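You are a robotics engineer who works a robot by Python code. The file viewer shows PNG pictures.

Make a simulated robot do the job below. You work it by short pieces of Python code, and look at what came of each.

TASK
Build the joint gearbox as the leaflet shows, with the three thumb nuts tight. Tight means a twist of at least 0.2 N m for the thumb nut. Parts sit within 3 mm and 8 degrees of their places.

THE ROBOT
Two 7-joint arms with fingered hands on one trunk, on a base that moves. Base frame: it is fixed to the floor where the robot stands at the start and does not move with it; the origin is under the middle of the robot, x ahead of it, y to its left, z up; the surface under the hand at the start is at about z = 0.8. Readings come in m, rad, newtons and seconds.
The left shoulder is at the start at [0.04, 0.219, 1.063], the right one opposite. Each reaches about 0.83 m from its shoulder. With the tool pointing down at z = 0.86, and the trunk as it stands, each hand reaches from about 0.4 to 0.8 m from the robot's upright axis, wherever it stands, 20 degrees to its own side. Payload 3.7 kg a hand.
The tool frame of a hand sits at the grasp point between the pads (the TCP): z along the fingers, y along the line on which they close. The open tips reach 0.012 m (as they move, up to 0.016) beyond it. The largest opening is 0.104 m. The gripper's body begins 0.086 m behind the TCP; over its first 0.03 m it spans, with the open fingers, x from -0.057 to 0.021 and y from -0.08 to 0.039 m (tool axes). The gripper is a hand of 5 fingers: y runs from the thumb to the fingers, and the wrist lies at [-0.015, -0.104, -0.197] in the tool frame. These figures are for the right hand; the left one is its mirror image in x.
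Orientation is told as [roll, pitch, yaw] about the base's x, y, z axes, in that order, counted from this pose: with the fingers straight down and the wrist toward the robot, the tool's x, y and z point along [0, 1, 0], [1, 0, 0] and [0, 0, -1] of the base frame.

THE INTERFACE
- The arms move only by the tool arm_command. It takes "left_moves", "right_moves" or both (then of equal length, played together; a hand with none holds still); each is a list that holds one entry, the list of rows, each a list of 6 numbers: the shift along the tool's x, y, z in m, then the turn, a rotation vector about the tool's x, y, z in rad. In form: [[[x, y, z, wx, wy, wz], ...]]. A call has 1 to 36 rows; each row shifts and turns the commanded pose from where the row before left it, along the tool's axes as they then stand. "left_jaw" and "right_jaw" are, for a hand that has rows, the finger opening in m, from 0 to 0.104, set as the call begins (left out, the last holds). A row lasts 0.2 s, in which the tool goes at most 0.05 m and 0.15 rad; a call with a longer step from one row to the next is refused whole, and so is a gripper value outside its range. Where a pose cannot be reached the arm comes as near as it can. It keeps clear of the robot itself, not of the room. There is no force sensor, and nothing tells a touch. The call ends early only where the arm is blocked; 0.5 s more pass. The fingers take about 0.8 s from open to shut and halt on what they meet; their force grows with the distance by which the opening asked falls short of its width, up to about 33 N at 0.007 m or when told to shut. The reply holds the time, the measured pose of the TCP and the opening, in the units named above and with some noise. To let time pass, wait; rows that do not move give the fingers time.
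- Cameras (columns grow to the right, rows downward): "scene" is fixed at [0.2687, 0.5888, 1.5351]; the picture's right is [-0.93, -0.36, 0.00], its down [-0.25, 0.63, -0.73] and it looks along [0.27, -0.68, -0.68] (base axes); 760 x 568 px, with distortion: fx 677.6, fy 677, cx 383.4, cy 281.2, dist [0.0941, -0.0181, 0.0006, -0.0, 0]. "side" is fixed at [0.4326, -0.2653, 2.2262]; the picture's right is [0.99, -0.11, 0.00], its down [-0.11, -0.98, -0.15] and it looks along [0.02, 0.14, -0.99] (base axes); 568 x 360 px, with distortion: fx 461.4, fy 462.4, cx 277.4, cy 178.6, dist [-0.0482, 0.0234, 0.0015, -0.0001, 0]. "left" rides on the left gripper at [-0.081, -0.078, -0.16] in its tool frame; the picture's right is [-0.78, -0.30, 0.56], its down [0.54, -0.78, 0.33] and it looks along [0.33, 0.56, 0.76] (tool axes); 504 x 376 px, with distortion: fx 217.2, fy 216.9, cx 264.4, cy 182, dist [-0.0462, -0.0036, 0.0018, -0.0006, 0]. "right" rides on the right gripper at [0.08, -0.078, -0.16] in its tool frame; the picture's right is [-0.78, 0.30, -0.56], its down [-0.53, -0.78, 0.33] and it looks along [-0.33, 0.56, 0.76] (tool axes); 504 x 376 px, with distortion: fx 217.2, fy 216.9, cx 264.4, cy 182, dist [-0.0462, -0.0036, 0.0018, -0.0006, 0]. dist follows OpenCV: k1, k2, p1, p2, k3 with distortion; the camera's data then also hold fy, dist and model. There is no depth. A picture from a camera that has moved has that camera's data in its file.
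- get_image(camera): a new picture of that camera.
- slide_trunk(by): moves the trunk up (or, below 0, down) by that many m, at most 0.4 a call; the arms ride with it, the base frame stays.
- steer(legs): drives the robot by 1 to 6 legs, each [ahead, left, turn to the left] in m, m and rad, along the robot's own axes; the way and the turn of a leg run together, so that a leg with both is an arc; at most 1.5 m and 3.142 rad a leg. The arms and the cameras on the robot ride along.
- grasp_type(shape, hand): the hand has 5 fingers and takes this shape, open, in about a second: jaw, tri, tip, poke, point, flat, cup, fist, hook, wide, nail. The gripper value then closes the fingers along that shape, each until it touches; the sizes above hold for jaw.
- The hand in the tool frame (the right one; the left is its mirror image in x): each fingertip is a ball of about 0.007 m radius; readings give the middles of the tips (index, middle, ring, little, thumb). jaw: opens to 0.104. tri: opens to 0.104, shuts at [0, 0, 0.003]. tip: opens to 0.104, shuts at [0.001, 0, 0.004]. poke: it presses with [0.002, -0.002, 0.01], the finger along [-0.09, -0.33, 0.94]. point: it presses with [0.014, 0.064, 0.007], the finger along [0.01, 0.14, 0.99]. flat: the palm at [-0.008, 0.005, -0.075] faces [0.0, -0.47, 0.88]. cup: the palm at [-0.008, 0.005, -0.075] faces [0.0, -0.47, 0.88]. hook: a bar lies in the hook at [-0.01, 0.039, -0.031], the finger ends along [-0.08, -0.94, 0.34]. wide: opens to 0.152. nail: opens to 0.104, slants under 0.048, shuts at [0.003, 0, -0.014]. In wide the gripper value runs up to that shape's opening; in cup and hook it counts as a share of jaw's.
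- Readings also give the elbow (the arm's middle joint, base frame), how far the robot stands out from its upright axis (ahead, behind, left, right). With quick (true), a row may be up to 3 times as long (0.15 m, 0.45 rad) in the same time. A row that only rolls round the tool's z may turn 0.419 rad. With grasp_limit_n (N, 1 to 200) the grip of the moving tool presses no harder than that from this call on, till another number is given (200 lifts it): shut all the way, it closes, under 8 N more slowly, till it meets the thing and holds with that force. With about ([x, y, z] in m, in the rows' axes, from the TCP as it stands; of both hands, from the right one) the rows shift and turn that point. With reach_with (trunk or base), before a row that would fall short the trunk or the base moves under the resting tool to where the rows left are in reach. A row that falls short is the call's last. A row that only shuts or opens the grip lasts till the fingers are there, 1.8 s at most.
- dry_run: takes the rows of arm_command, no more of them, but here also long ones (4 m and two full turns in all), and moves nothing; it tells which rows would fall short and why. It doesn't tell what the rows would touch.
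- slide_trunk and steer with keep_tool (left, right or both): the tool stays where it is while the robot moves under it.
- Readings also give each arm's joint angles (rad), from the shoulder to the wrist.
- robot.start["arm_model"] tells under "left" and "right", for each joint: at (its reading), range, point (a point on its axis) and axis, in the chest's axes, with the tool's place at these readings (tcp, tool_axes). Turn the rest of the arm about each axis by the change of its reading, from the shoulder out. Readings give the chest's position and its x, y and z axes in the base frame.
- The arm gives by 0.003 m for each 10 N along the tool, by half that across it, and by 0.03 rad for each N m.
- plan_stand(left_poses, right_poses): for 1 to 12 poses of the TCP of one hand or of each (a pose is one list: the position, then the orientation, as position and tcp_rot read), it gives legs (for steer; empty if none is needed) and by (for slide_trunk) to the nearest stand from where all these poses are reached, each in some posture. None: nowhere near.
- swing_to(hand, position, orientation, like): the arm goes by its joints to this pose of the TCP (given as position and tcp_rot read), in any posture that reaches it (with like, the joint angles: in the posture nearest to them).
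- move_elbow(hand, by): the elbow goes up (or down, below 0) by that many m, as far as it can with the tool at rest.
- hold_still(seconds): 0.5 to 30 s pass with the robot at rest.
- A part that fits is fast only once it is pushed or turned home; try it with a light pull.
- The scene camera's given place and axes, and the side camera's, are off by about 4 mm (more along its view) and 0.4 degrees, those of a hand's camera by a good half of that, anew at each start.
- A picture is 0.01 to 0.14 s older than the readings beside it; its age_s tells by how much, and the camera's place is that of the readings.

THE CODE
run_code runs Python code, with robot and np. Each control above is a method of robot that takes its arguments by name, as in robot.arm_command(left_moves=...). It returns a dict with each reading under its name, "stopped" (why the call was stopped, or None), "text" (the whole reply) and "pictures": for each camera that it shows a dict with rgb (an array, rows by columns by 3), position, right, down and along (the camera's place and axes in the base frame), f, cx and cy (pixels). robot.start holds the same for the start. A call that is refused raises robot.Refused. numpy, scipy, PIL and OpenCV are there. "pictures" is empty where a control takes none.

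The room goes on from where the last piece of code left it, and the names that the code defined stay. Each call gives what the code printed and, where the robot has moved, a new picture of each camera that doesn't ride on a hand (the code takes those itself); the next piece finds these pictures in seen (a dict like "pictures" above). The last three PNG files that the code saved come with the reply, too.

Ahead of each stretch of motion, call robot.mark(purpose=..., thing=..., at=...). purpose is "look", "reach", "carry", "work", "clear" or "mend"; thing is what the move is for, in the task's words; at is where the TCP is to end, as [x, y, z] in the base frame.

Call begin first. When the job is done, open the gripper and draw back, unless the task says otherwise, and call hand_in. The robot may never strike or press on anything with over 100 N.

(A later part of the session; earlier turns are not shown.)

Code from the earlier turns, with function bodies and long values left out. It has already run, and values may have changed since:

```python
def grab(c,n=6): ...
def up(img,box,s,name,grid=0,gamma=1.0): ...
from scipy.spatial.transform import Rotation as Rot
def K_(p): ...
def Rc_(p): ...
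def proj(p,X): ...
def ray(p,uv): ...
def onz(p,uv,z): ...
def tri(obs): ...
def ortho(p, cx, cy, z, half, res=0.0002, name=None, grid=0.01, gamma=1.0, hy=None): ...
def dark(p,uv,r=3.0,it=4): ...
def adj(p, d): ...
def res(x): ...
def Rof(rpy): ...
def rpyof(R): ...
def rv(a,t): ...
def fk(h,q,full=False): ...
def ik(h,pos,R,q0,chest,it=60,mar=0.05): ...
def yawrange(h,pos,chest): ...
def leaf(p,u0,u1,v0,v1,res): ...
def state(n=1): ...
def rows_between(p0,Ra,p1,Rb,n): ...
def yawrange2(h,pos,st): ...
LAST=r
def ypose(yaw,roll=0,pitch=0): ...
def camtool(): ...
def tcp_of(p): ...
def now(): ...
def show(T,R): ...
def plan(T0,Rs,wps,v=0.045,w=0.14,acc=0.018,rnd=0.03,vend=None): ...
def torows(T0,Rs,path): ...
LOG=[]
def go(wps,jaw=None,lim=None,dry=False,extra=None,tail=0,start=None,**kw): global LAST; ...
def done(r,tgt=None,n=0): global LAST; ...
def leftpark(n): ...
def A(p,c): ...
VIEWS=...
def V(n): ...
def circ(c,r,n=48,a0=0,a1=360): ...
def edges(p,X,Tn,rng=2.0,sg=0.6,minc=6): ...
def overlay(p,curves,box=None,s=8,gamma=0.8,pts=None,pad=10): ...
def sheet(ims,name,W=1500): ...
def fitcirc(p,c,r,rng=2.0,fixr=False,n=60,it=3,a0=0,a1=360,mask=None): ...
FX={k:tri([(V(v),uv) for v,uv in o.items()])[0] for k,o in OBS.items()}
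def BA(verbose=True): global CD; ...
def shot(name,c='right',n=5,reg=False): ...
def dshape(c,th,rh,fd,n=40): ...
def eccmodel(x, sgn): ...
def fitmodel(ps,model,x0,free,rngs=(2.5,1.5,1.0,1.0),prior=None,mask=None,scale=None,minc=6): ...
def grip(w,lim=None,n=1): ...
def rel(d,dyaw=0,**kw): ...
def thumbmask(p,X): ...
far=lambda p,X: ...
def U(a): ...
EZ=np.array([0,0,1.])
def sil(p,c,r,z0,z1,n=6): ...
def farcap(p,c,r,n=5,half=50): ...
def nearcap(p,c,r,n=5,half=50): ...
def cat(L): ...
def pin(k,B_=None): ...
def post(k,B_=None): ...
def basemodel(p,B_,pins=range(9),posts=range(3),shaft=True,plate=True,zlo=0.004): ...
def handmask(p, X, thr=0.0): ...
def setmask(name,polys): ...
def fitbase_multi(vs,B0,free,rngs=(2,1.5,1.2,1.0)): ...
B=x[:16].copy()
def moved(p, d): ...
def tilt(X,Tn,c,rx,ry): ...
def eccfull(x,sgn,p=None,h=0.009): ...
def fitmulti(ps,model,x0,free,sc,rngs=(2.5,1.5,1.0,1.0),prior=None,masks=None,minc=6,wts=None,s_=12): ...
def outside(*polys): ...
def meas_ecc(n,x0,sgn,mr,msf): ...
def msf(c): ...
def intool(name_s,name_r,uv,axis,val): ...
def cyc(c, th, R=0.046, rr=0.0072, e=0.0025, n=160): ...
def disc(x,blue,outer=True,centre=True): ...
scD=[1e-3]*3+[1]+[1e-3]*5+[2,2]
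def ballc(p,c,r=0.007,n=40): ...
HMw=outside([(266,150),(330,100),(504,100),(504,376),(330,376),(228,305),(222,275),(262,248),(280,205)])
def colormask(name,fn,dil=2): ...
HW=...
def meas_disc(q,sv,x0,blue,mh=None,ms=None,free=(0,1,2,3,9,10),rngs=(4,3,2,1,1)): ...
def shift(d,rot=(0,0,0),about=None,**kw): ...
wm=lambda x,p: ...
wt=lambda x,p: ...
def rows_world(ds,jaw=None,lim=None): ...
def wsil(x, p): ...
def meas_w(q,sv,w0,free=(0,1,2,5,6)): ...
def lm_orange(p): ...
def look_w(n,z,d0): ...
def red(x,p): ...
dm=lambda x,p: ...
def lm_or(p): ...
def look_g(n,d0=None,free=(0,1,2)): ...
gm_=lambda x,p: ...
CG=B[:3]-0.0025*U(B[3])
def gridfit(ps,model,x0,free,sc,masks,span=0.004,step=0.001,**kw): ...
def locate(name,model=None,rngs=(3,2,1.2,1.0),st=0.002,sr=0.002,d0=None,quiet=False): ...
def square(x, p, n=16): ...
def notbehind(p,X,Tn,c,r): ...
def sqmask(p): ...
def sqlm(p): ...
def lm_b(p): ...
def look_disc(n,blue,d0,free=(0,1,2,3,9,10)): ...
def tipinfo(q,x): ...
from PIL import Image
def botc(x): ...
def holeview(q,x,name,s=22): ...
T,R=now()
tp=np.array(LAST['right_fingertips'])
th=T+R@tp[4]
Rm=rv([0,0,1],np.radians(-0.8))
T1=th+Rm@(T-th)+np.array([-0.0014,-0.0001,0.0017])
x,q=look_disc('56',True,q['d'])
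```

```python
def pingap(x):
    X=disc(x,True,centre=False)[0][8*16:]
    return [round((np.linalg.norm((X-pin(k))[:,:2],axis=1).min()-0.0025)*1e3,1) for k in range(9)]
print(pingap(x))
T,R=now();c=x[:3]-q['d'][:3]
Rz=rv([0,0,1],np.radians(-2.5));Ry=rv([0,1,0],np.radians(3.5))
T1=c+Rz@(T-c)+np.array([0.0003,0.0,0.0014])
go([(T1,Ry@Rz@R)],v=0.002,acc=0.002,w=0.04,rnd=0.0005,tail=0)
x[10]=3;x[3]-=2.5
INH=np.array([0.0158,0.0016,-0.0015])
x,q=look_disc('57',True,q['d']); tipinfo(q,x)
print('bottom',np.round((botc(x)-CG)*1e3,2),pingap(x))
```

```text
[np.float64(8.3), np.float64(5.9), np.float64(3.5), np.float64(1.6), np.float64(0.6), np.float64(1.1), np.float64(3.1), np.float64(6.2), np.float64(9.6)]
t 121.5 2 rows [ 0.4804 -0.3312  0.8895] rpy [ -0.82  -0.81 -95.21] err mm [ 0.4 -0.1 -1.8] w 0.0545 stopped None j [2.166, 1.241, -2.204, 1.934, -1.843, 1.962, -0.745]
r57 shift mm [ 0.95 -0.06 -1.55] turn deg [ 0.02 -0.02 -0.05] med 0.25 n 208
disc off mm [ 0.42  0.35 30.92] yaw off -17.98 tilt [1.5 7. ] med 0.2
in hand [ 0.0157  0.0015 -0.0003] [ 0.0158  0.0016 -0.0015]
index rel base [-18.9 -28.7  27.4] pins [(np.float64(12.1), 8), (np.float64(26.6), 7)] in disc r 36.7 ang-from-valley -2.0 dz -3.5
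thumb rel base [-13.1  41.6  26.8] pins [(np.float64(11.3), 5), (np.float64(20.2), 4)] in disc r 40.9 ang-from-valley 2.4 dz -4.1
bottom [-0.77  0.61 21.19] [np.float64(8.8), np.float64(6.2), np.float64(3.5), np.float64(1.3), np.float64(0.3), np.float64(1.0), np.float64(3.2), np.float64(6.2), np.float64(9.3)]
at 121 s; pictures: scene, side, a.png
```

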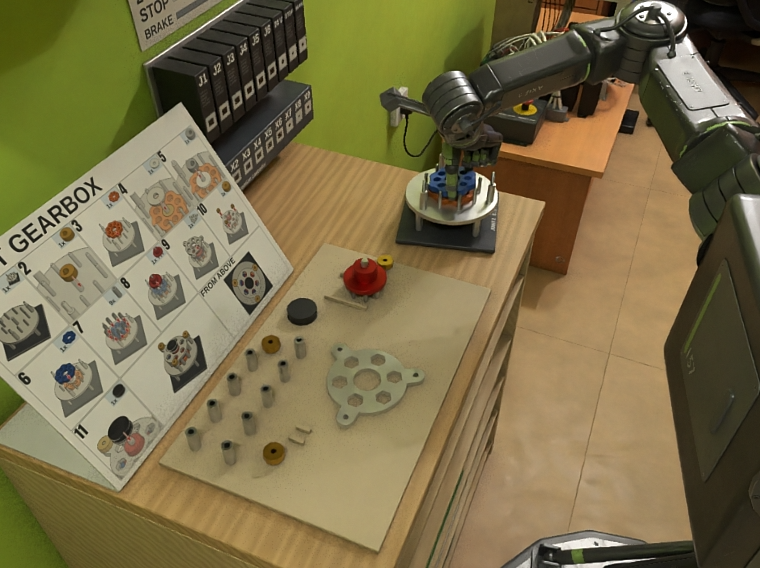

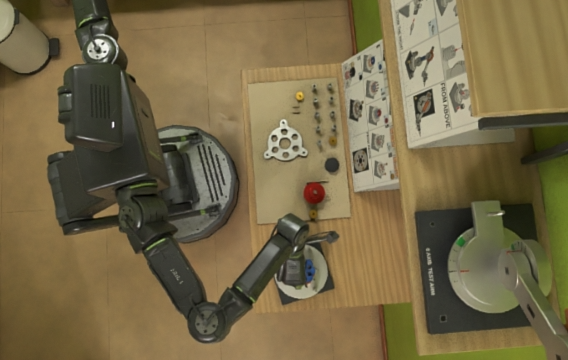

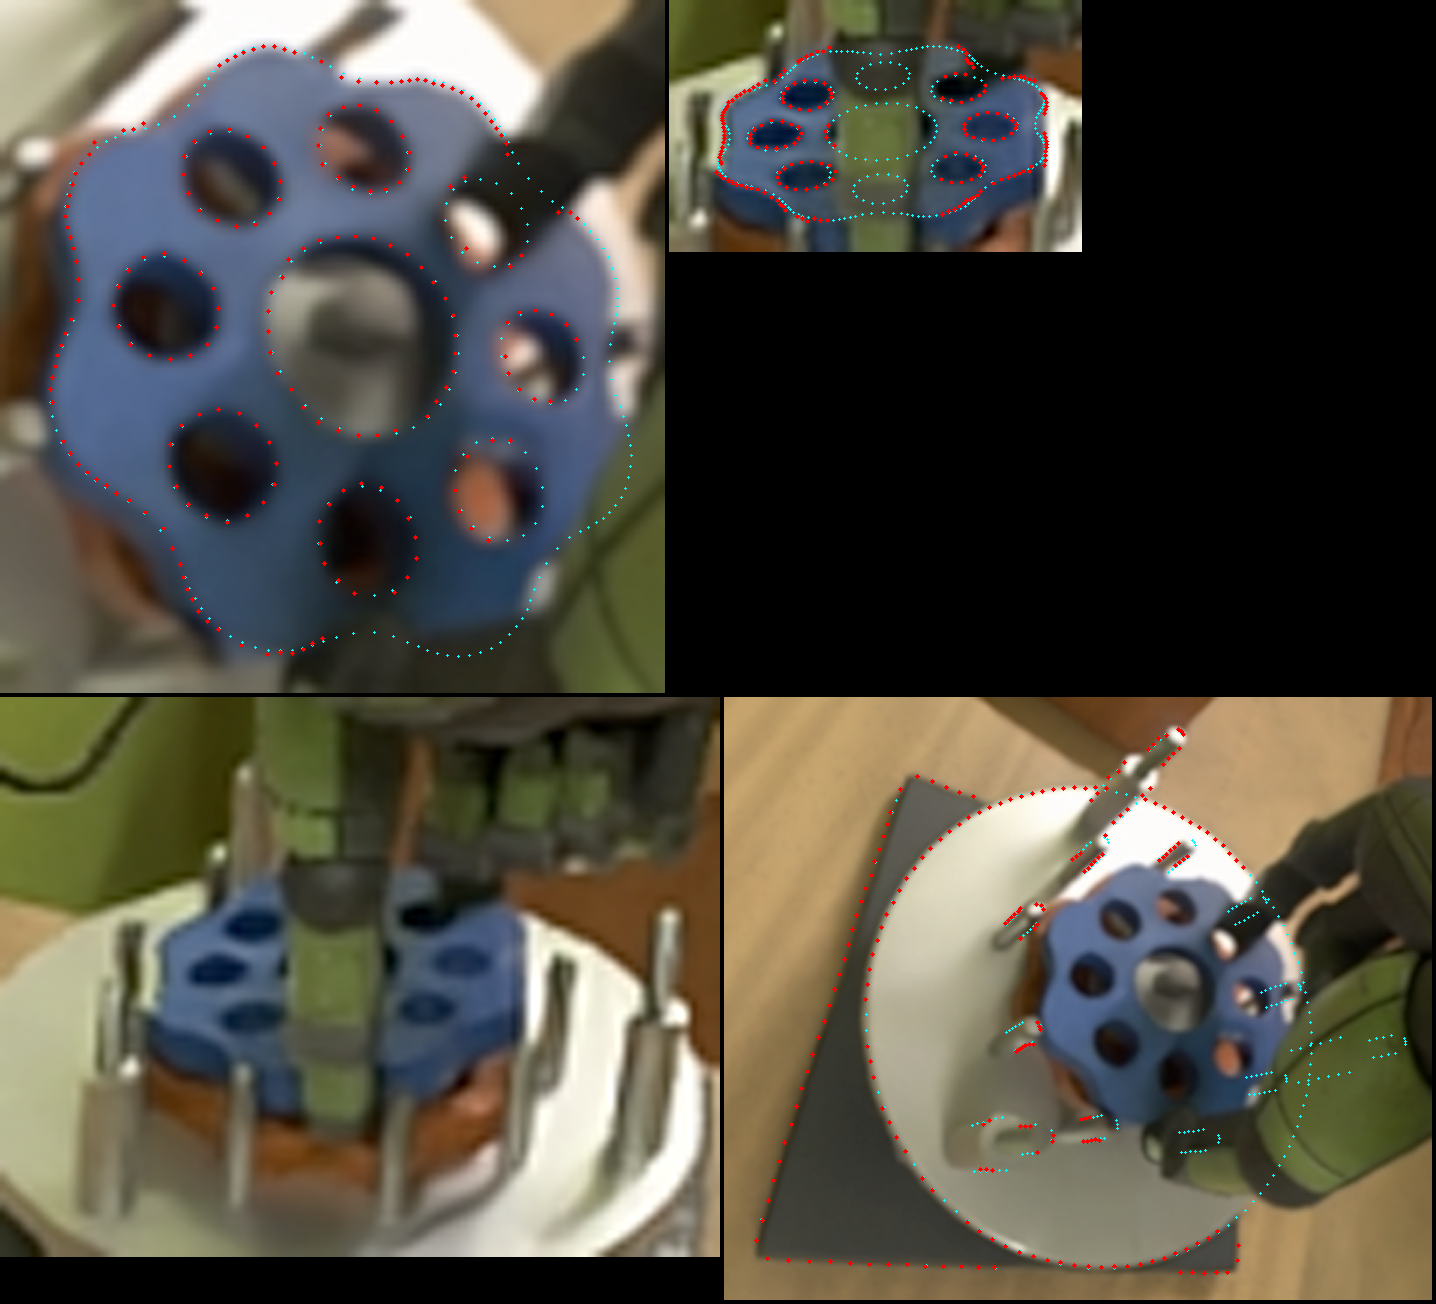

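```python
T,R=now()
robot.mark(purpose='carry',thing='blue disc',at=[0.480,-0.331,0.886])
Ry=rv([0,1,0],np.radians(-1.5))
go([(T+[0.0003,0,-0.0035],Ry@R)],v=0.002,acc=0.002,w=0.04,rnd=0.0005,tail=0)
robot.mark(purpose='clear',thing='blue disc',at=[0.480,-0.329,0.888])
rows_world([(0.0002,0.0008,0),(0.0003,0.001,0.0005),(0,0.0005,0.001)],jaw=0.068)
x[10]=0;x[9]=0
T,R=now();INH=R.T@(np.r_[CG[:2]+[0,0.0005],B[2]+0.0245]-q['d'][:3]-T)
x,q=look_disc('58',True,q['d']); tipinfo(q,x)
print('bottom',np.round((botc(x)-CG)*1e3,2),pingap(x))
```

```text
t 122.1 2 rows [ 0.4797 -0.3295  0.8858] rpy [  0.49  -0.66 -95.39] err mm [-1.   1.7 -0.2] w 0.0545 stopped None j [2.161, 1.253, -2.204, 1.95, -1.861, 1.95, -0.726]
t 123.8 3 rows [ 0.4812 -0.3269  0.8867] rpy [  0.64  -0.61 -95.27] err mm [ 1.1  0.3 -0.6] w 0.0695 stopped None j [2.159, 1.244, -2.203, 1.951, -1.852, 1.95, -0.719]
r58 shift mm [ 1.06 -0.56 -1.39] turn deg [ 0.05 -0.02  0.01] med 0.27 n 202
disc off mm [ 1.37 -0.04 27.55] yaw off -17.58 tilt [2.5 8.5] med 0.2
in hand [0.0161 0.0057 0.0009] [0.0148 0.0058 0.0038]
index rel base [-18.2 -31.1  24.7] pins [(np.float64(10.1), 8), (np.float64(28.4), 7)] in disc r 38.5 ang-from-valley -1.1 dz -2.9
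thumb rel base [-10.5  51.2  24.8] pins [(np.float64(18.1), 4), (np.float64(18.1), 5)] in disc r 50.0 ang-from-valley -3.4 dz -2.7
bottom [-0.08  0.4  17.86] [np.float64(7.9), np.float64(5.2), np.float64(2.7), np.float64(0.8), np.float64(0.4), np.float64(1.9), np.float64(4.5), np.float64(7.3), np.float64(9.9)]
at 124 s; pictures: scene, side, a.png
```

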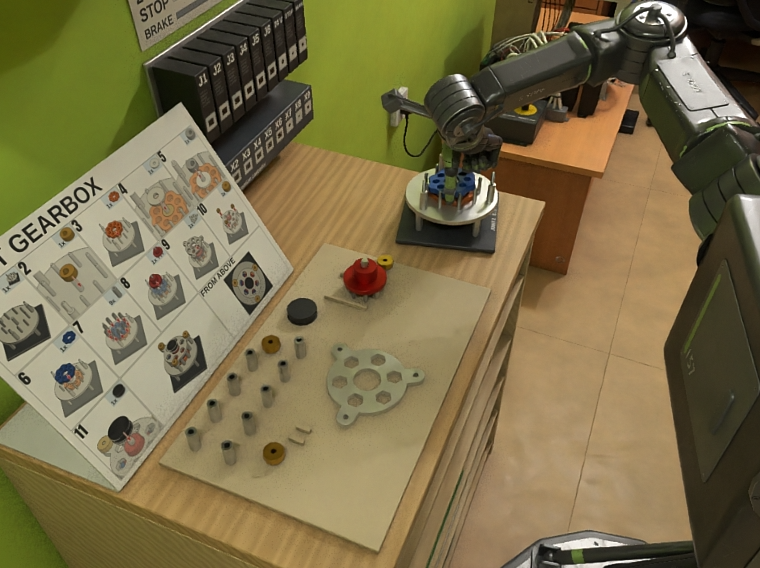

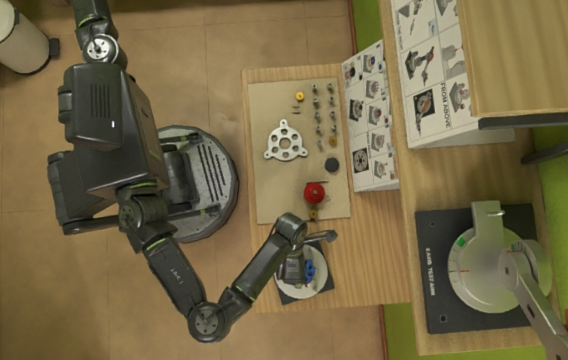

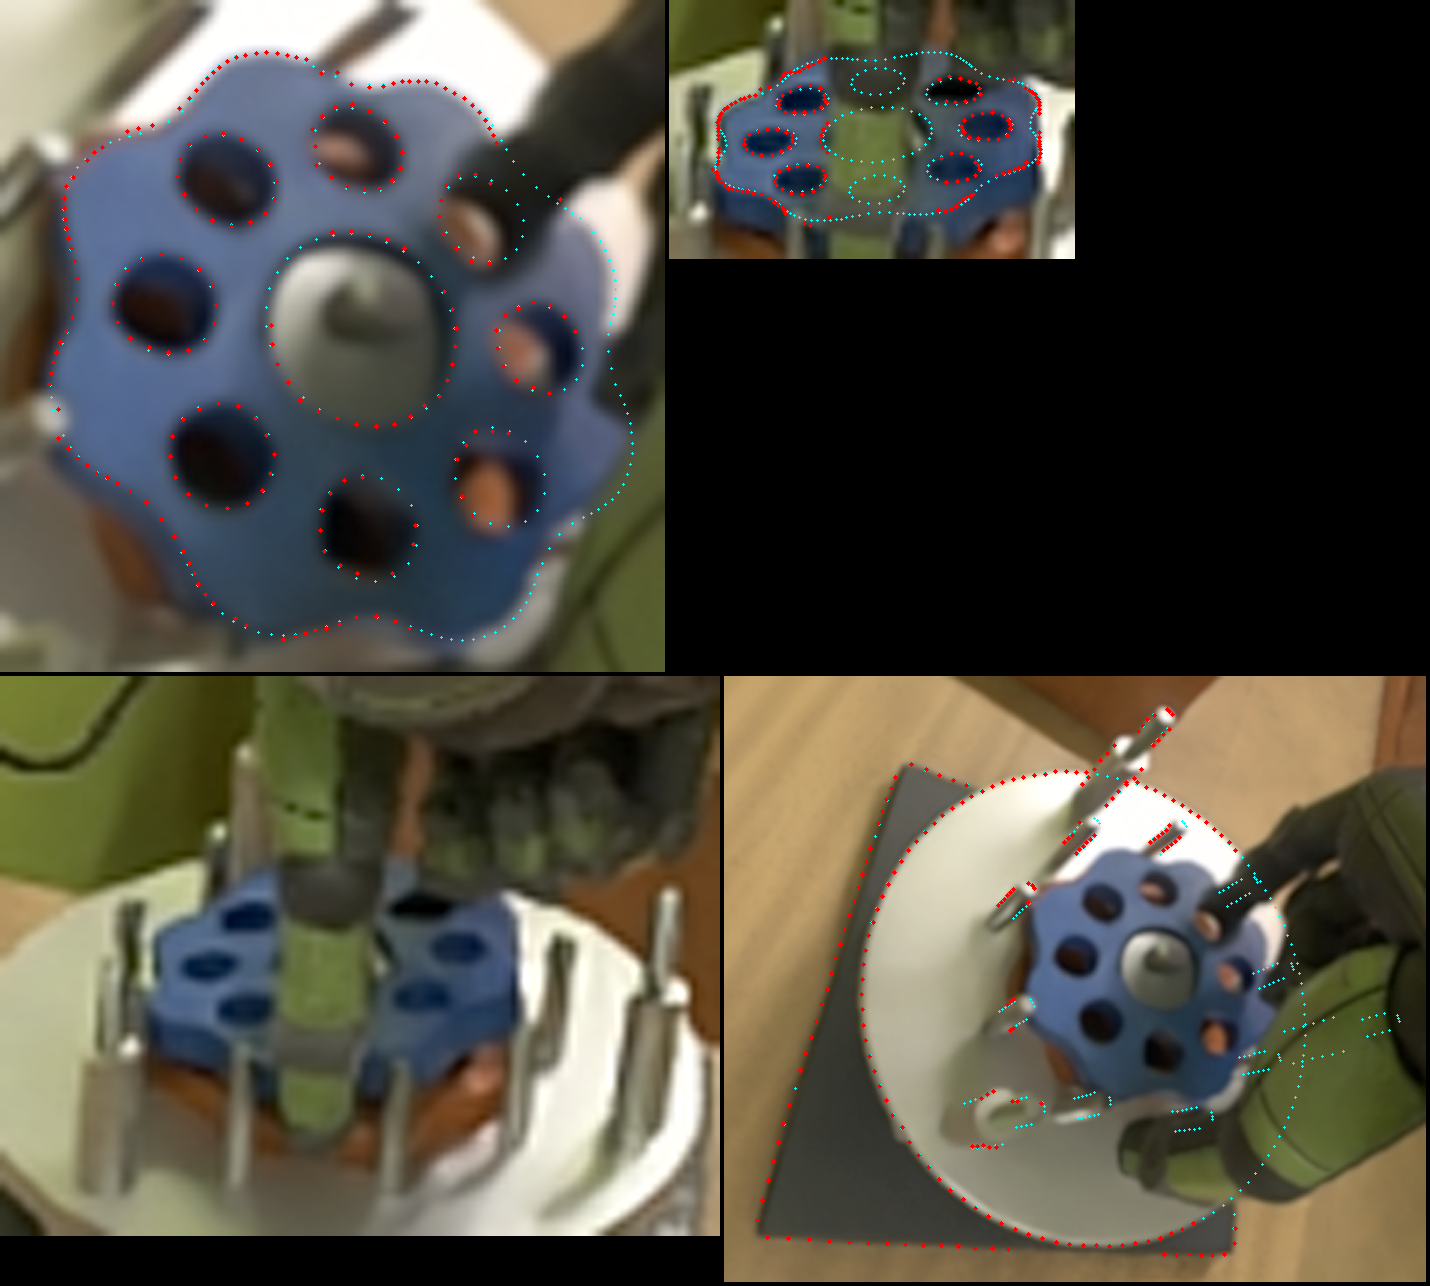

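```python
def index_sweep(q,dang,dz,dr=0,n=5):
    T,R=now();tp=np.array(LAST['right_fingertips']);d=q['d'][:3]
    I=T+R@tp[0]+d;H=T+R@tp[4]+d;C=CG+[-0.0001,0.0004,0]
    r0=np.hypot(*(I-C)[:2]);a0=np.degrees(np.arctan2(*(I-C)[1::-1]));wps=[]
    for f in np.linspace(0,1,n+1)[1:]:
        I1=C+(r0+dr*f)*U(a0+dang*f);I1[2]=I[2]+dz*min(1,f*1.6)
        da=np.arctan2(*(I1-H)[1::-1])-np.arctan2(*(I-H)[1::-1]);R1=rv([0,0,1],da)@R
        wps.append((I1-d-R1@tp[0],R1))
    print('r0',r0,'a0',a0,'turn',np.degrees(da),'thumb end',np.round((wps[-1][0]+d+R1@tp[4]-B[:3])*1e3,1))
    return wps
wps=index_sweep(q,16,-0.0035)
robot.mark(purpose='mend',thing='blue disc',at=[float(v) for v in wps[-1][0]])
go(wps,v=0.002,acc=0.002,w=0.03,rnd=0.0005)
x_old=x.copy()
def look_seated(n,d0,blue=True,polys=None):
    shot('r'+n);shot('s'+n,'scene');setmask('r'+n,polys or [HW]);q=locate('r'+n,lm_b,rngs=(4,3,2,1.2,1),d0=d0)
    best=None
    for dy in range(-20,25,5):
        x0=x.copy();x0[:3]=CG+[0,0.0004,0.0245];x0[3]=B[3]+22.5+dy;x0[9:]=0
        xx,m,ims=fitmulti([q],lambda x,p:disc(x,blue),x0,(0,1,2,3,9,10),scD,s_=7,rngs=(3,2,1),masks=[HMw])
        e,nr,ok,pk=edges(q,*disc(xx,blue),1.0);sc=np.minimum(pk,40)[ok].sum()
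        if best is None or sc>best[0]: best=(sc,xx)
    ms=outside([(440,100),(510,100),(510,165),(469,165),(460,200),(440,200)])
    xx,ims=meas_disc(q,V('s'+n),best[1],blue,ms=ms,rngs=(1.5,1,1))
    sheet(ims+[overlay(V('s'+n),[],(410,145,500,215),8),q['fitimg'](3)],'a.png',1500);return xx,q
x,q=look_seated('59',q['d']);tipinfo(q,x);print(pingap(x))
```

```text
r0 0.038222146938983174 a0 -117.36394981028795 turn 6.908610939883592 thumb end [-10.4  48.   21.3]
t 125.3 5 rows [ 0.4867 -0.3327  0.8832] rpy [  0.45  -0.62 -88.43] err mm [ 0.4 -2.4 -0. ] w 0.0718 stopped None j [2.166, 1.279, -2.206, 1.977, -1.929, 1.904, -0.84]
r59 shift mm [ 0.55 -0.1  -0.87] turn deg [ 0.   -0.09  0.09] med 0.26 n 216
disc off mm [-0.09 -1.18 23.67] yaw off -0.61 tilt [ 0.3 -0.3] med 0.2
index rel base [ -8.6 -41.3  21.7] pins [(np.float64(13.3), 8), (np.float64(18.2), 0)] in disc r 43.3 ang-from-valley 0.9 dz -1.9
thumb rel base [-10.8  46.9  22.2] pins [(np.float64(15.4), 5), (np.float64(17.6), 4)] in disc r 46.7 ang-from-valley -20.9 dz -1.5
[np.float64(4.2), np.float64(4.4), np.float64(4.8), np.float64(5.4), np.float64(6.0), np.float64(5.8), np.float64(5.1), np.float64(4.6), np.float64(4.3)]
at 125 s; pictures: scene, side, a.png
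```

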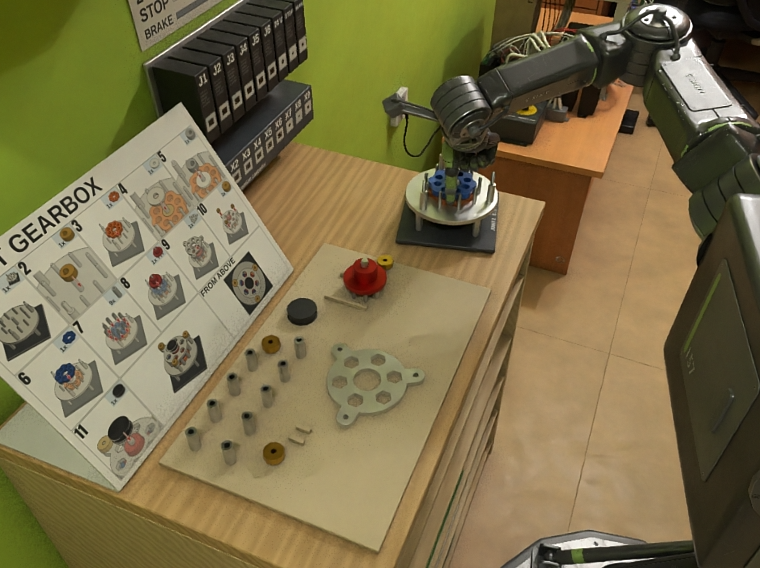

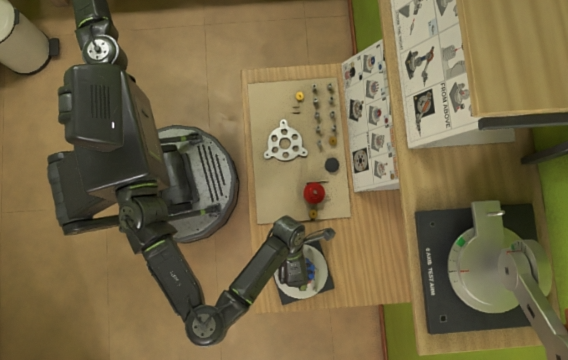

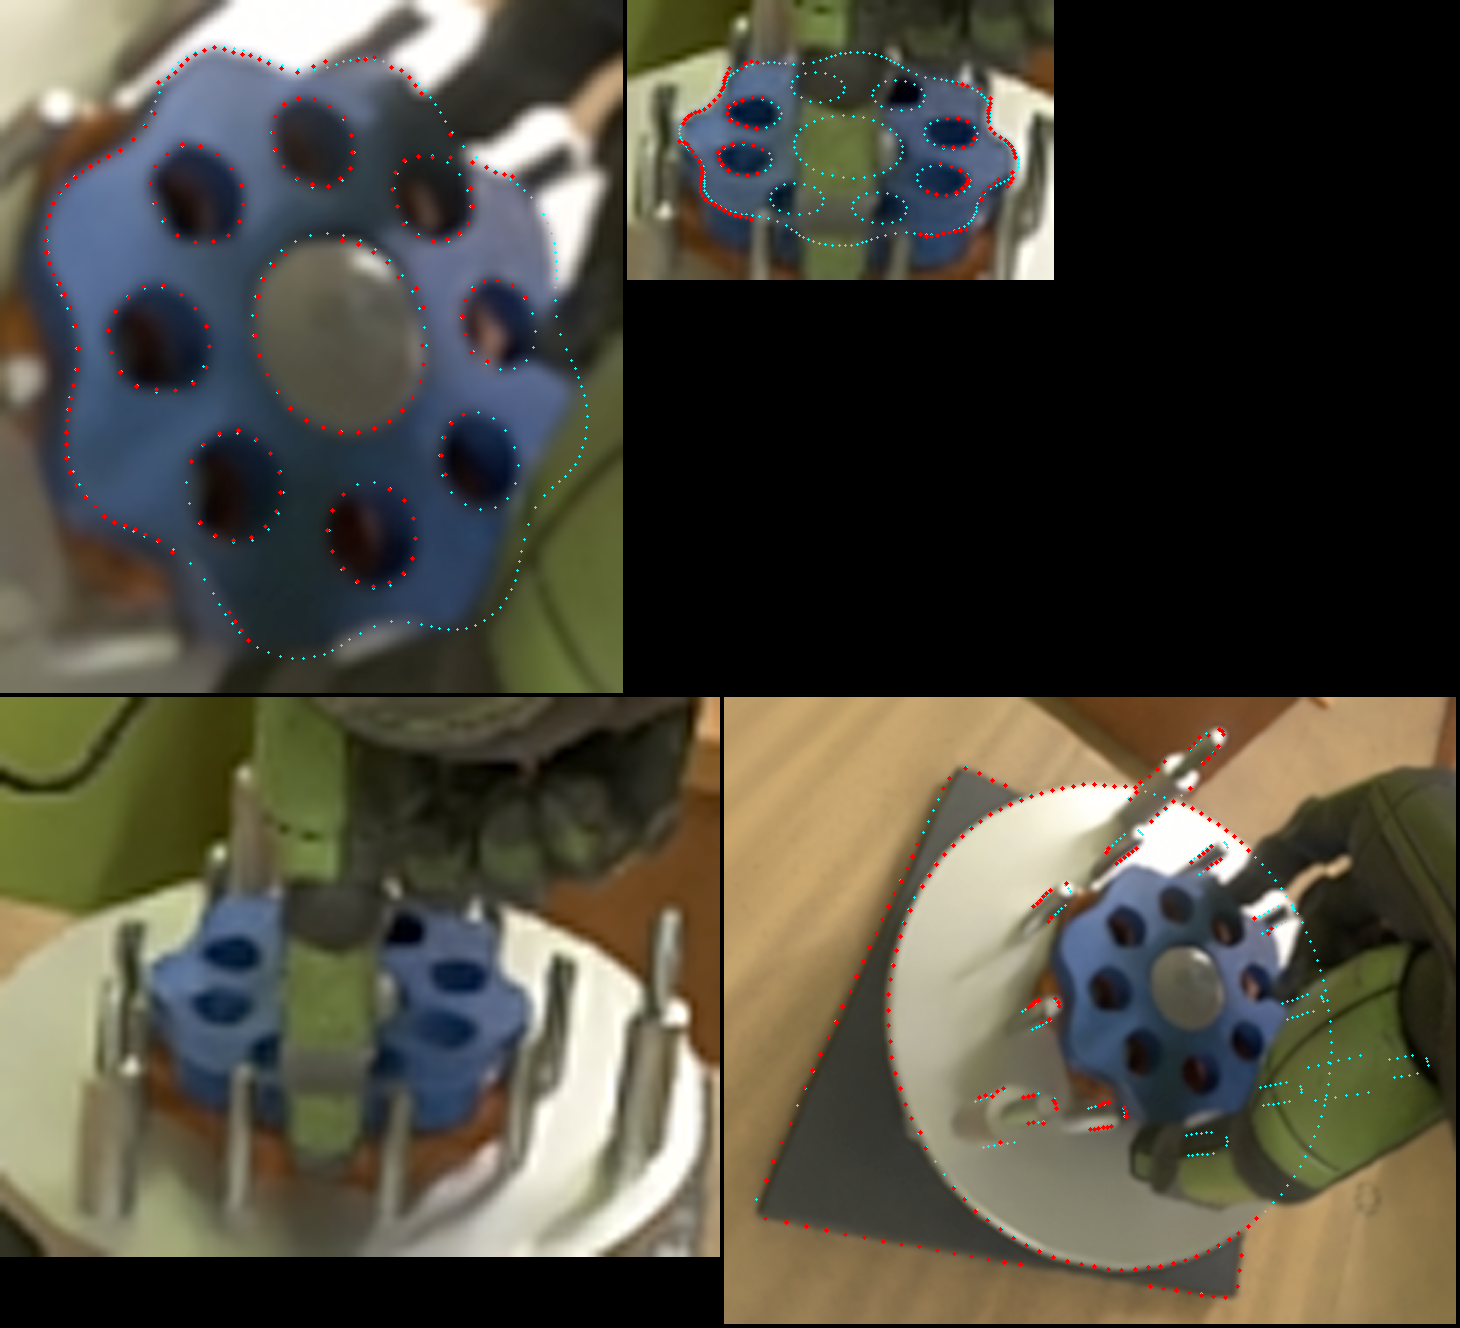

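```python
XB=x.copy()
for r in LOG:
    if r['right_shape'] in('tri','tip') and r['right_gripper_width']<0.045: print(r['t'],r['right_shape'],r['right_gripper_width'],np.round(np.array(r['right_fingertips'])[[0,1,2,4]]*1e3,1).tolist(),r['right_position'],r['right_tcp_rot'][2])
print(FX)
ims=[]
for nm in VIEWS:
    p=V(nm)
    if nm[0] in 'rl':
        c=np.r_[FX['rB5'][:2],0.825];d=np.linalg.norm(c-p['position']);uv=proj(p,c)[0]
        if d<0.33 and 0<uv[0]<504 and 0<uv[1]<376: print(nm,round(d,3),np.round(uv))
sheet([overlay(V('s59'),[],(175,325,320,475),7)],'a.png')
```

```text
7.0 tri 0.044 [[9.8, 29.9, 3.5], [-8.2, 30.0, 4.3], [-24.5, -7.0, -55.0], [0.3, -31.1, 3.0]] [0.656, -0.1513, 0.8679] -1.745
8.4 tri 0.0354 [[9.7, 25.0, 4.6], [-8.7, 24.9, 3.9], [-24.5, -7.0, -55.0], [-0.6, -25.8, 3.8]] [0.625, -0.1405, 0.8227] -1.654
8.9 tri 0.0357 [[9.7, 25.0, 4.6], [-8.7, 24.9, 3.9], [-24.5, -7.0, -55.0], [-0.6, -25.8, 3.8]] [0.6258, -0.143, 0.82] -1.654
10.6 tri 0.0186 [[9.2, 16.7, 3.2], [-9.7, 15.2, 3.6], [-23.3, -7.3, -60.9], [-0.4, -16.3, 2.6]] [0.6261, -0.143, 0.8198] -1.654
15.0 tri 0.0185 [[9.2, 16.7, 3.2], [-10.5, 15.5, 2.9], [-24.7, -5.1, -65.6], [-0.4, -16.3, 2.6]] [0.4959, -0.3391, 0.9332] -0.145
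16.2 tri 0.0195 [[9.0, 16.2, 3.0], [-10.5, 15.5, 2.9], [-24.7, -5.1, -65.6], [-0.5, -16.1, 2.3]] [0.4934, -0.3385, 0.9032] -0.107
16.8 tri 0.0193 [[8.7, 16.5, 2.9], [-10.5, 15.5, 2.9], [-24.7, -5.1, -65.6], [0.3, -16.0, 2.7]] [0.4964, -0.3394, 0.9042] -0.095
17.9 tri 0.0197 [[9.1, 15.4, 3.1], [-10.5, 15.5, 2.9], [-24.7, -5.1, -65.6], [0.3, -16.0, 2.7]] [0.4956, -0.3395, 0.8983] -0.095
19.4 tri 0.0198 [[9.1, 15.4, 3.1], [-10.5, 15.5, 2.9], [-24.7, -5.1, -65.6], [0.3, -16.0, 2.7]] [0.4943, -0.3397, 0.8693] -0.095
19.9 tri 0.0198 [[9.1, 15.4, 3.1], [-10.5, 15.5, 2.9], [-24.7, -5.1, -65.6], [0.3, -16.0, 2.7]] [0.4944, -0.3397, 0.8691] -0.095
21.1 tri 0.029 [[9.8, 20.1, 3.6], [-10.3, 20.2, 2.2], [-24.7, -5.1, -65.6], [-0.7, -21.3, 2.5]] [0.497, -0.3385, 0.8704] -0.093
25.5 tri 0.0309 [[8.7, 21.7, 4.3], [-8.2, 22.5, 2.8], [-24.6, -7.0, -55.6], [-0.7, -23.3, 2.7]] [0.4496, 0.2099, 0.8603] 0.362
33.0 tip 0.0349 [[1.1, 23.5, 4.7], [-9.4, -4.0, -46.5], [-25.4, -8.1, -54.4], [0.1, -26.2, 3.3]] [0.4513, 0.2065, 0.8319] 0.362
34.2 tip 0.0362 [[0.7, 25.1, 4.2], [-9.4, -4.0, -46.5], [-25.6, -7.2, -54.9], [-0.8, -26.2, 2.6]] [0.453, 0.2078, 0.8287] 0.365
34.9 tip 0.0231 [[0.1, 18.8, 5.1], [-9.4, -4.0, -46.5], [-25.6, -7.2, -54.9], [-0.8, -26.2, 2.6]] [0.452, 0.2075, 0.829] 0.365
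36.0 tip 0.0209 [[-0.2, 14.9, 3.1], [-9.2, -3.1, -55.0], [-24.4, -6.6, -62.3], [-0.1, -22.7, 3.1]] [0.4554, 0.2069, 0.8389] 0.363
36.9 tip 0.0209 [[-0.2, 14.9, 3.1], [-9.5, -2.3, -58.5], [-25.0, -3.9, -66.3], [-0.1, -22.7, 3.1]] [0.4556, 0.2053, 0.8305] 0.363
38.2 tip 0.0355 [[0.1, 24.9, 4.3], [-8.5, -3.8, -47.1], [-24.3, -6.0, -56.3], [-0.2, -26.0, 2.9]] [0.4557, 0.2054, 0.8308] 0.363
39.1 tip 0.0355 [[0.1, 24.9, 4.3], [-8.5, -3.8, -47.1], [-24.4, -6.4, -55.2], [-0.2, -26.0, 2.9]] [0.455, 0.2065, 0.841] 0.363
72.5 tip 0.024 [[0.0, 15.5, 3.1], [-7.9, -3.3, -49.1], [-24.9, -6.8, -56.9], [0.4, -18.2, 1.8]] [0.4539, -0.0324, 0.8212] -0.137
73.8 tip 0.0167 [[1.3, 13.9, 4.1], [-8.3, -1.9, -58.7], [-24.7, -3.8, -65.8], [0.0, -18.2, 3.7]] [0.4521, -0.0341, 0.8328] -0.137
78.3 tip 0.017 [[1.3, 13.9, 4.1], [-8.3, -1.9, -58.7], [-26.4, -3.7, -65.7], [0.0, -18.2, 3.7]] [0.4978, -0.3395, 0.9134] -0.14
79.2 tip 0.017 [[1.3, 13.9, 4.1], [-8.3, -1.9, -58.7], [-26.4, -3.7, -65.7], [0.0, -18.2, 3.7]] [0.5005, -0.3411, 0.9053] -0.137
80.3 tip 0.017 [[1.3, 13.9, 4.1], [-8.3, -1.9, -58.7], [-26.4, -3.7, -65.7], [0.0, -18.2, 3.7]] [0.4982, -0.339, 0.8982] -0.137
81.5 tip 0.0169 [[1.3, 13.9, 4.1], [-8.3, -1.9, -58.7], [-26.4, -3.7, -65.7], [0.0, -18.2, 3.7]] [0.4995, -0.3382, 0.8833] -0.137
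82.7 tip 0.0422 [[0.7, 27.2, 3.9], [-8.7, -3.8, -48.1], [-24.6, -6.7, -56.6], [0.3, -28.9, 3.2]] [0.4994, -0.3383, 0.8834] -0.137
85.9 tip 0.0424 [[0.7, 27.2, 3.9], [-8.7, -3.8, -48.1], [-24.6, -6.7, -56.6], [0.3, -28.9, 3.2]] [0.6399, -0.1015, 0.8821] -0.383
92.9 tri 0.034 [[7.8, 24.7, 4.2], [-9.4, 25.2, 3.9], [-24.6, -6.7, -56.6], [-0.5, -25.9, 3.3]] [0.6468, -0.1024, 0.8222] -0.38
94.3 tri 0.036 [[8.6, 25.0, 2.4], [-9.4, 25.2, 3.9], [-25.0, -7.2, -55.0], [-0.5, -25.9, 3.3]] [0.6457, -0.104, 0.8201] -0.382
95.0 tri 0.0176 [[9.3, 18.2, 3.7], [-8.7, 16.5, 3.8], [-25.0, -7.2, -55.0], [-0.1, -18.9, 3.5]] [0.6452, -0.1037, 0.8207] -0.381
98.1 tri 0.0157 [[9.6, 16.4, 4.3], [-9.0, 15.4, 4.0], [-24.5, -5.0, -65.1], [0.7, -16.1, 2.8]] [0.4947, -0.3346, 0.9093] -0.189
100.0 tri 0.016 [[8.3, 16.2, 3.3], [-7.9, 15.1, 3.7], [-25.3, -4.3, -66.0], [0.3, -16.7, 2.1]] [0.4948, -0.3341, 0.899] -0.156
101.1 tri 0.0162 [[8.3, 15.4, 4.0], [-7.9, 15.1, 3.7], [-25.3, -4.3, -66.0], [-1.0, -16.2, 3.0]] [0.4954, -0.3335, 0.8845] -0.155
102.4 tri 0.0322 [[7.5, 23.4, 3.6], [-8.7, 23.7, 3.9], [-25.1, -6.8, -56.7], [-0.5, -24.1, 2.8]] [0.496, -0.3333, 0.8815] -0.153
105.3 tri 0.0318 [[7.5, 23.4, 3.6], [-9.6, 22.7, 3.8], [-24.7, -6.9, -56.4], [-0.5, -24.1, 2.8]] [0.4556, -0.1428, 0.8561] -1.064
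{'rA2': array([0.6543, 0.1775, 0.8381]), 'rA3': array([0.6529, 0.1323, 0.8382]), 'rA4': array([0.6513, 0.0871, 0.8382]), 'rB1': array([0.6055, 0.224 , 0.838 ]), 'rB3': array([0.6027, 0.1338, 0.8382]), 'rB4': array([0.6013, 0.0886, 0.8382]), 'rB5': array([0.5998, 0.0436, 0.8381]), 'nut1': array([0.5575, 0.2024, 0.8201]), 'nut2': array([0.6442, 0.0463, 0.8201]), 'nut3': array([ 0.5558, -0.1742,  0.8201]), 'eccG': array([ 0.6467, -0.1067,  0.817 ]), 'cv1': array([0.497 , 0.1218, 0.8141]), 'cv2': array([0.5501, 0.0201, 0.8142]), 'rA1': array([0.6559, 0.2225, 0.8381]), 'rB2': array([0.6043, 0.1789, 0.838 ]), 'cv3': array([0.4351, 0.0251, 0.8142]), 'wash': array([ 0.4542, -0.0334,  0.8106]), 'cvC': array([0.4939, 0.0555, 0.8141]), 'orC': array([0.451 , 0.2078, 0.8163]), 'blC': array([ 0.4649, -0.143 ,  0.8164]), 'cap': array([ 0.633, -0.026,  0.822])}
r24 0.284 [220.  87.]
r25 0.268 [228.  73.]
r26 0.253 [236.  54.]
r27 0.252 [237.  55.]
r28 0.269 [226.  75.]
r29 0.269 [226.  75.]
r30 0.266 [231.  69.]
r31 0.266 [231.  68.]
r32 0.273 [226.  76.]
r37 0.221 [ 43. 265.]
r38 0.165 [ 12. 273.]
r39 0.163 [ 11. 269.]
r45 0.208 [151. 182.]
r45b 0.208 [151. 182.]
r46 0.208 [154. 182.]
at 125 s; pictures: a.png
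```

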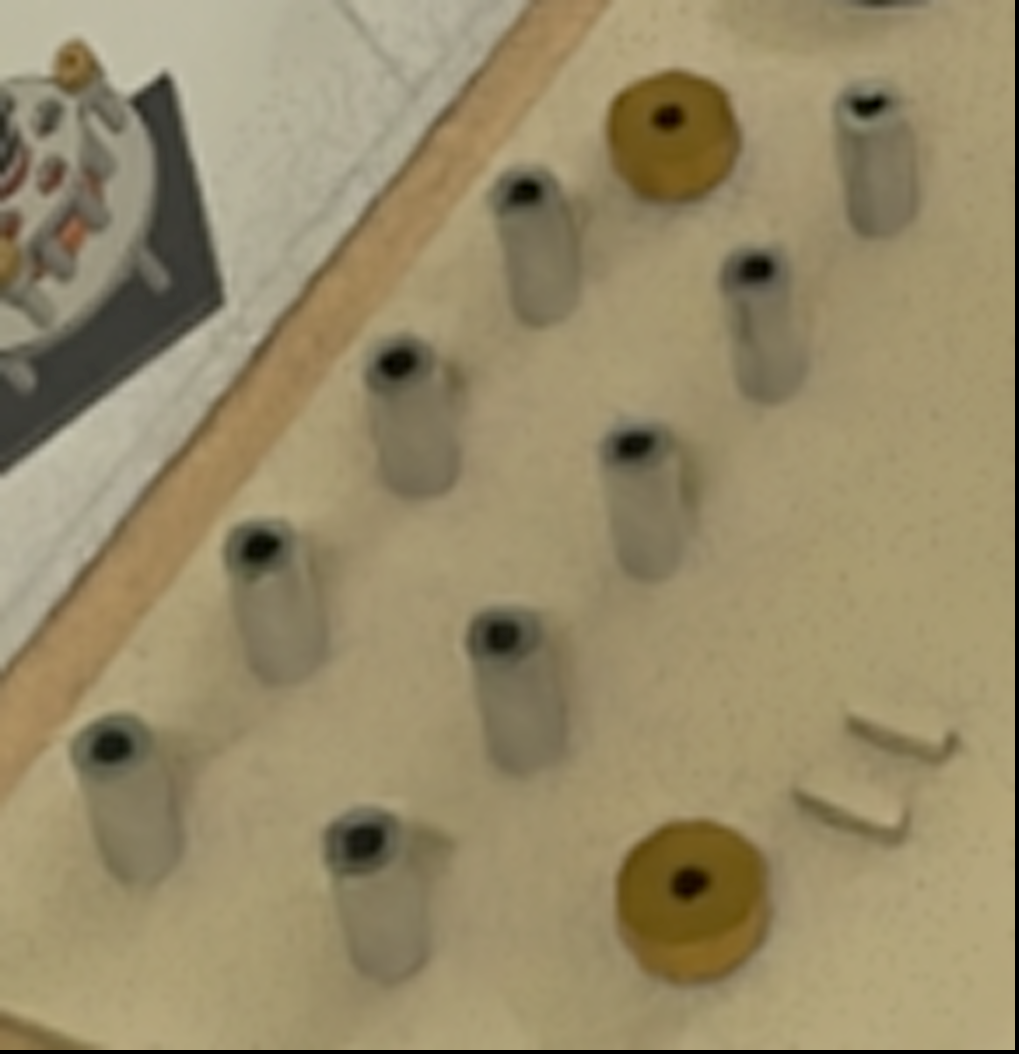

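```python
def rollm(x,p):
    c=np.array([x[0],x[1],x[2]])
    return cat([circ(c,x[4],14),farcap(p,c,x[3],12,80),sil(p,c,x[3],x[5]+0.003,x[2]-0.003,8),nearcap(p,[x[0],x[1],x[5]],x[3],10,70)])
allims=[]
for nm,vs in [('rB5',['s59','r45','r46']),('rB4',['s59','r45','r27']),('rB1',['s59','r27','r30'])]:
    x0=np.r_[FX[nm],0.0066,0.0033,0.807]
    xx,m,ims=fitmulti([V(v) for v in vs],rollm,x0,(0,1,3,4,5),[1e-3]*6,rngs=(1.5,1,1),minc=3,s_=12)
    print(nm,np.round(xx*1e3,2),m);allims+=ims
sheet(allims,'a.png',1500)
ims=[]
for nm in ['r8','r9','r12']:
    p=V(nm);uv=proj(p,B[:3])[0].astype(int);ims.append(overlay(p,[],(uv[0]-70,uv[1]-70,uv[0]+70,uv[1]+60),6))
sheet(ims,'b.png',1800)
```

```text
rB5 [599.49  43.42 838.1    7.38   3.07 806.85] 0.21974230065093886
Traceback (most recent call last):
  File "code98", line 7, in <module>
    xx,m,ims=fitmulti([V(v) for v in vs],rollm,x0,(0,1,3,4,5),[1e-3]*6,rngs=(1.5,1,1),minc=3,s_=12)
             ~~~~~~~~^^^^^^^^^^^^^^^^^^^^^^^^^^^^^^^^^^^^^^^^^^^^^^^^^^^^^^^^^^^^^^^^^^^^^^^^^^^^^^
  File "code31", line 40, in fitmulti
    return x,np.median(np.abs(s.fun)),[overlay(p,[model(x,p)[0]],s=s_,pts=e[ok],pad=6) for p,(e,nr,ok) in zip(ps,E)]
                                       ~~~~~~~^^^^^^^^^^^^^^^^^^^^^^^^^^^^^^^^^^^^^^^^
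  File "code18", line 25, in overlay
    im=cv2.resize(p['rgb'][y0:y1,x0:x1],None,fx=s,fy=s,interpolation=cv2.INTER_CUBIC);im=(255*(im/255.)**gamma).astype(np.uint8)
cv2.error: OpenCV(4.12.0) /io/opencv/modules/imgproc/src/resize.cpp:4208: error: (-215:Assertion failed) !ssize.empty() in function 'resize'
at 125 s; pictures: none, as the robot has not moved
```

```python
def inview(nm,c,m=15):
    p=V(nm);uv=proj(p,c)[0];H,W=p['rgb'].shape[:2];return m<uv[0]<W-m and m<uv[1]<H-m and (c-p['position'])@p['along']>0
allims=[]
for nm in ['rB5','rB4','rB1','rA2']:
    vs=[v for v in ['s59','r45','r27'] if inview(v,FX[nm])]
    x0=np.r_[FX[nm],0.0072,0.0031,0.807]
    xx,m,ims=fitmulti([V(v) for v in vs],rollm,x0,(0,1,3,4,5),[1e-3]*6,rngs=(1.5,1,1),minc=3,s_=10)
    print(nm,vs,np.round(xx*1e3,2),m);allims+=ims
sheet(allims,'a.png',1500)
ims=[]
for nm in ['r8','r9','r12']:
    p=V(nm);uv=proj(p,B[:3])[0].astype(int)
    if inview(nm,B[:3],70): ims.append(overlay(p,[],(uv[0]-70,uv[1]-70,uv[0]+70,uv[1]+60),6))
sheet(ims,'b.png',1800)
```

```text
rB5 ['s59', 'r45', 'r27'] [599.61  42.72 838.1    7.79   2.85 808.23] 0.28699167523904034
rB4 ['s59'] [601.69  88.53 838.17   6.18   3.51 804.59] 0.13711634670133246
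rB1 ['s59'] [605.7  224.2  838.01   6.87   3.62 804.01] 0.16056688876737885
rA2 ['s59'] [654.36 177.55 838.14   6.84   3.37 805.35] 0.17118389469852702
at 125 s; pictures: b.png
```

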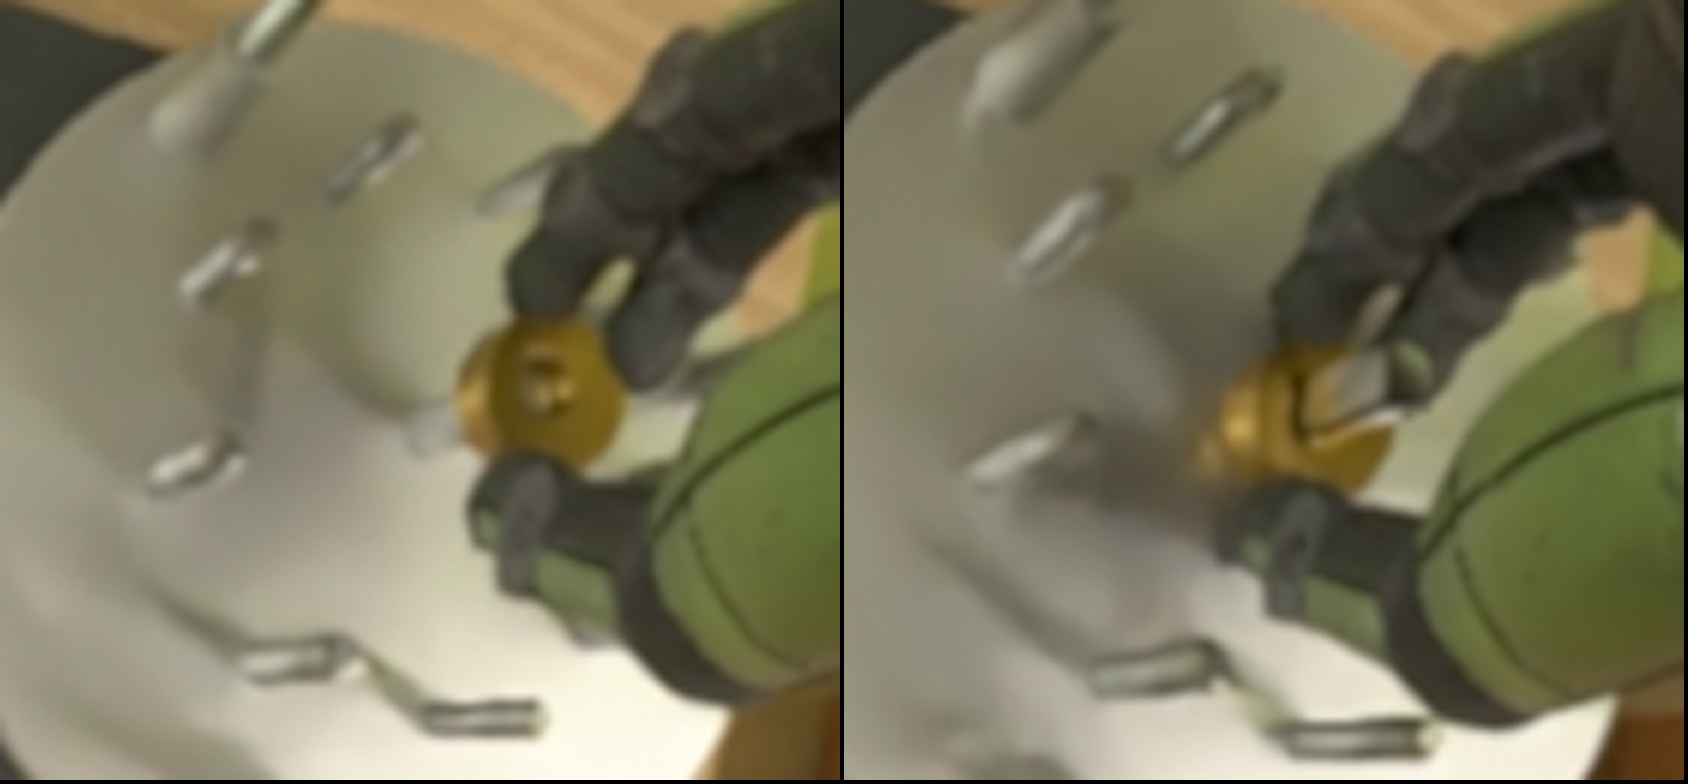

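```python
robot.mark(purpose='clear',thing='blue disc',at=[0.50,-0.315,0.945])
rows_world([(0,0.0022,0)])
T,R=now()
go([(T+[0,0,0.0002],R),(T+[0,0,0.045],R),((0.50,-0.315,0.945),-55)],jaw=0.082,acc=0.006,vend=0.015,rnd=0.015)
done(robot.grasp_type(shape='tri',hand='right'))
shot('r60');shot('s60','scene')
Image.fromarray(V('r60')['rgb']).resize((1512,1128),Image.BICUBIC).save('b.png')
sheet([overlay(V('s60'),[],(400,140,505,225),12)],'a.png')
```

```text
t 126.0 1 rows [ 0.486  -0.3309  0.884 ] rpy [  0.57  -0.58 -88.33] err mm [-0.7 -0.4  0.8] w 0.0687 stopped None j [2.162, 1.278, -2.204, 1.981, -1.925, 1.906, -0.834]
t 129.0 11 rows [ 0.5016 -0.3147  0.9451] rpy [ -0.    -0.1  -55.14] err mm [1.6 0.3 0.1] w 0.081 stopped None j [2.344, 1.391, -2.133, 2.077, -2.009, 1.799, -1.461]
t 129.9 0 rows [ 0.5014 -0.3147  0.9449] rpy [ -0.01  -0.08 -55.18] err mm None w 0.1008 stopped None j [2.344, 1.391, -2.133, 2.077, -2.009, 1.799, -1.459]
at 130 s; pictures: scene, side, b.png, a.png
```

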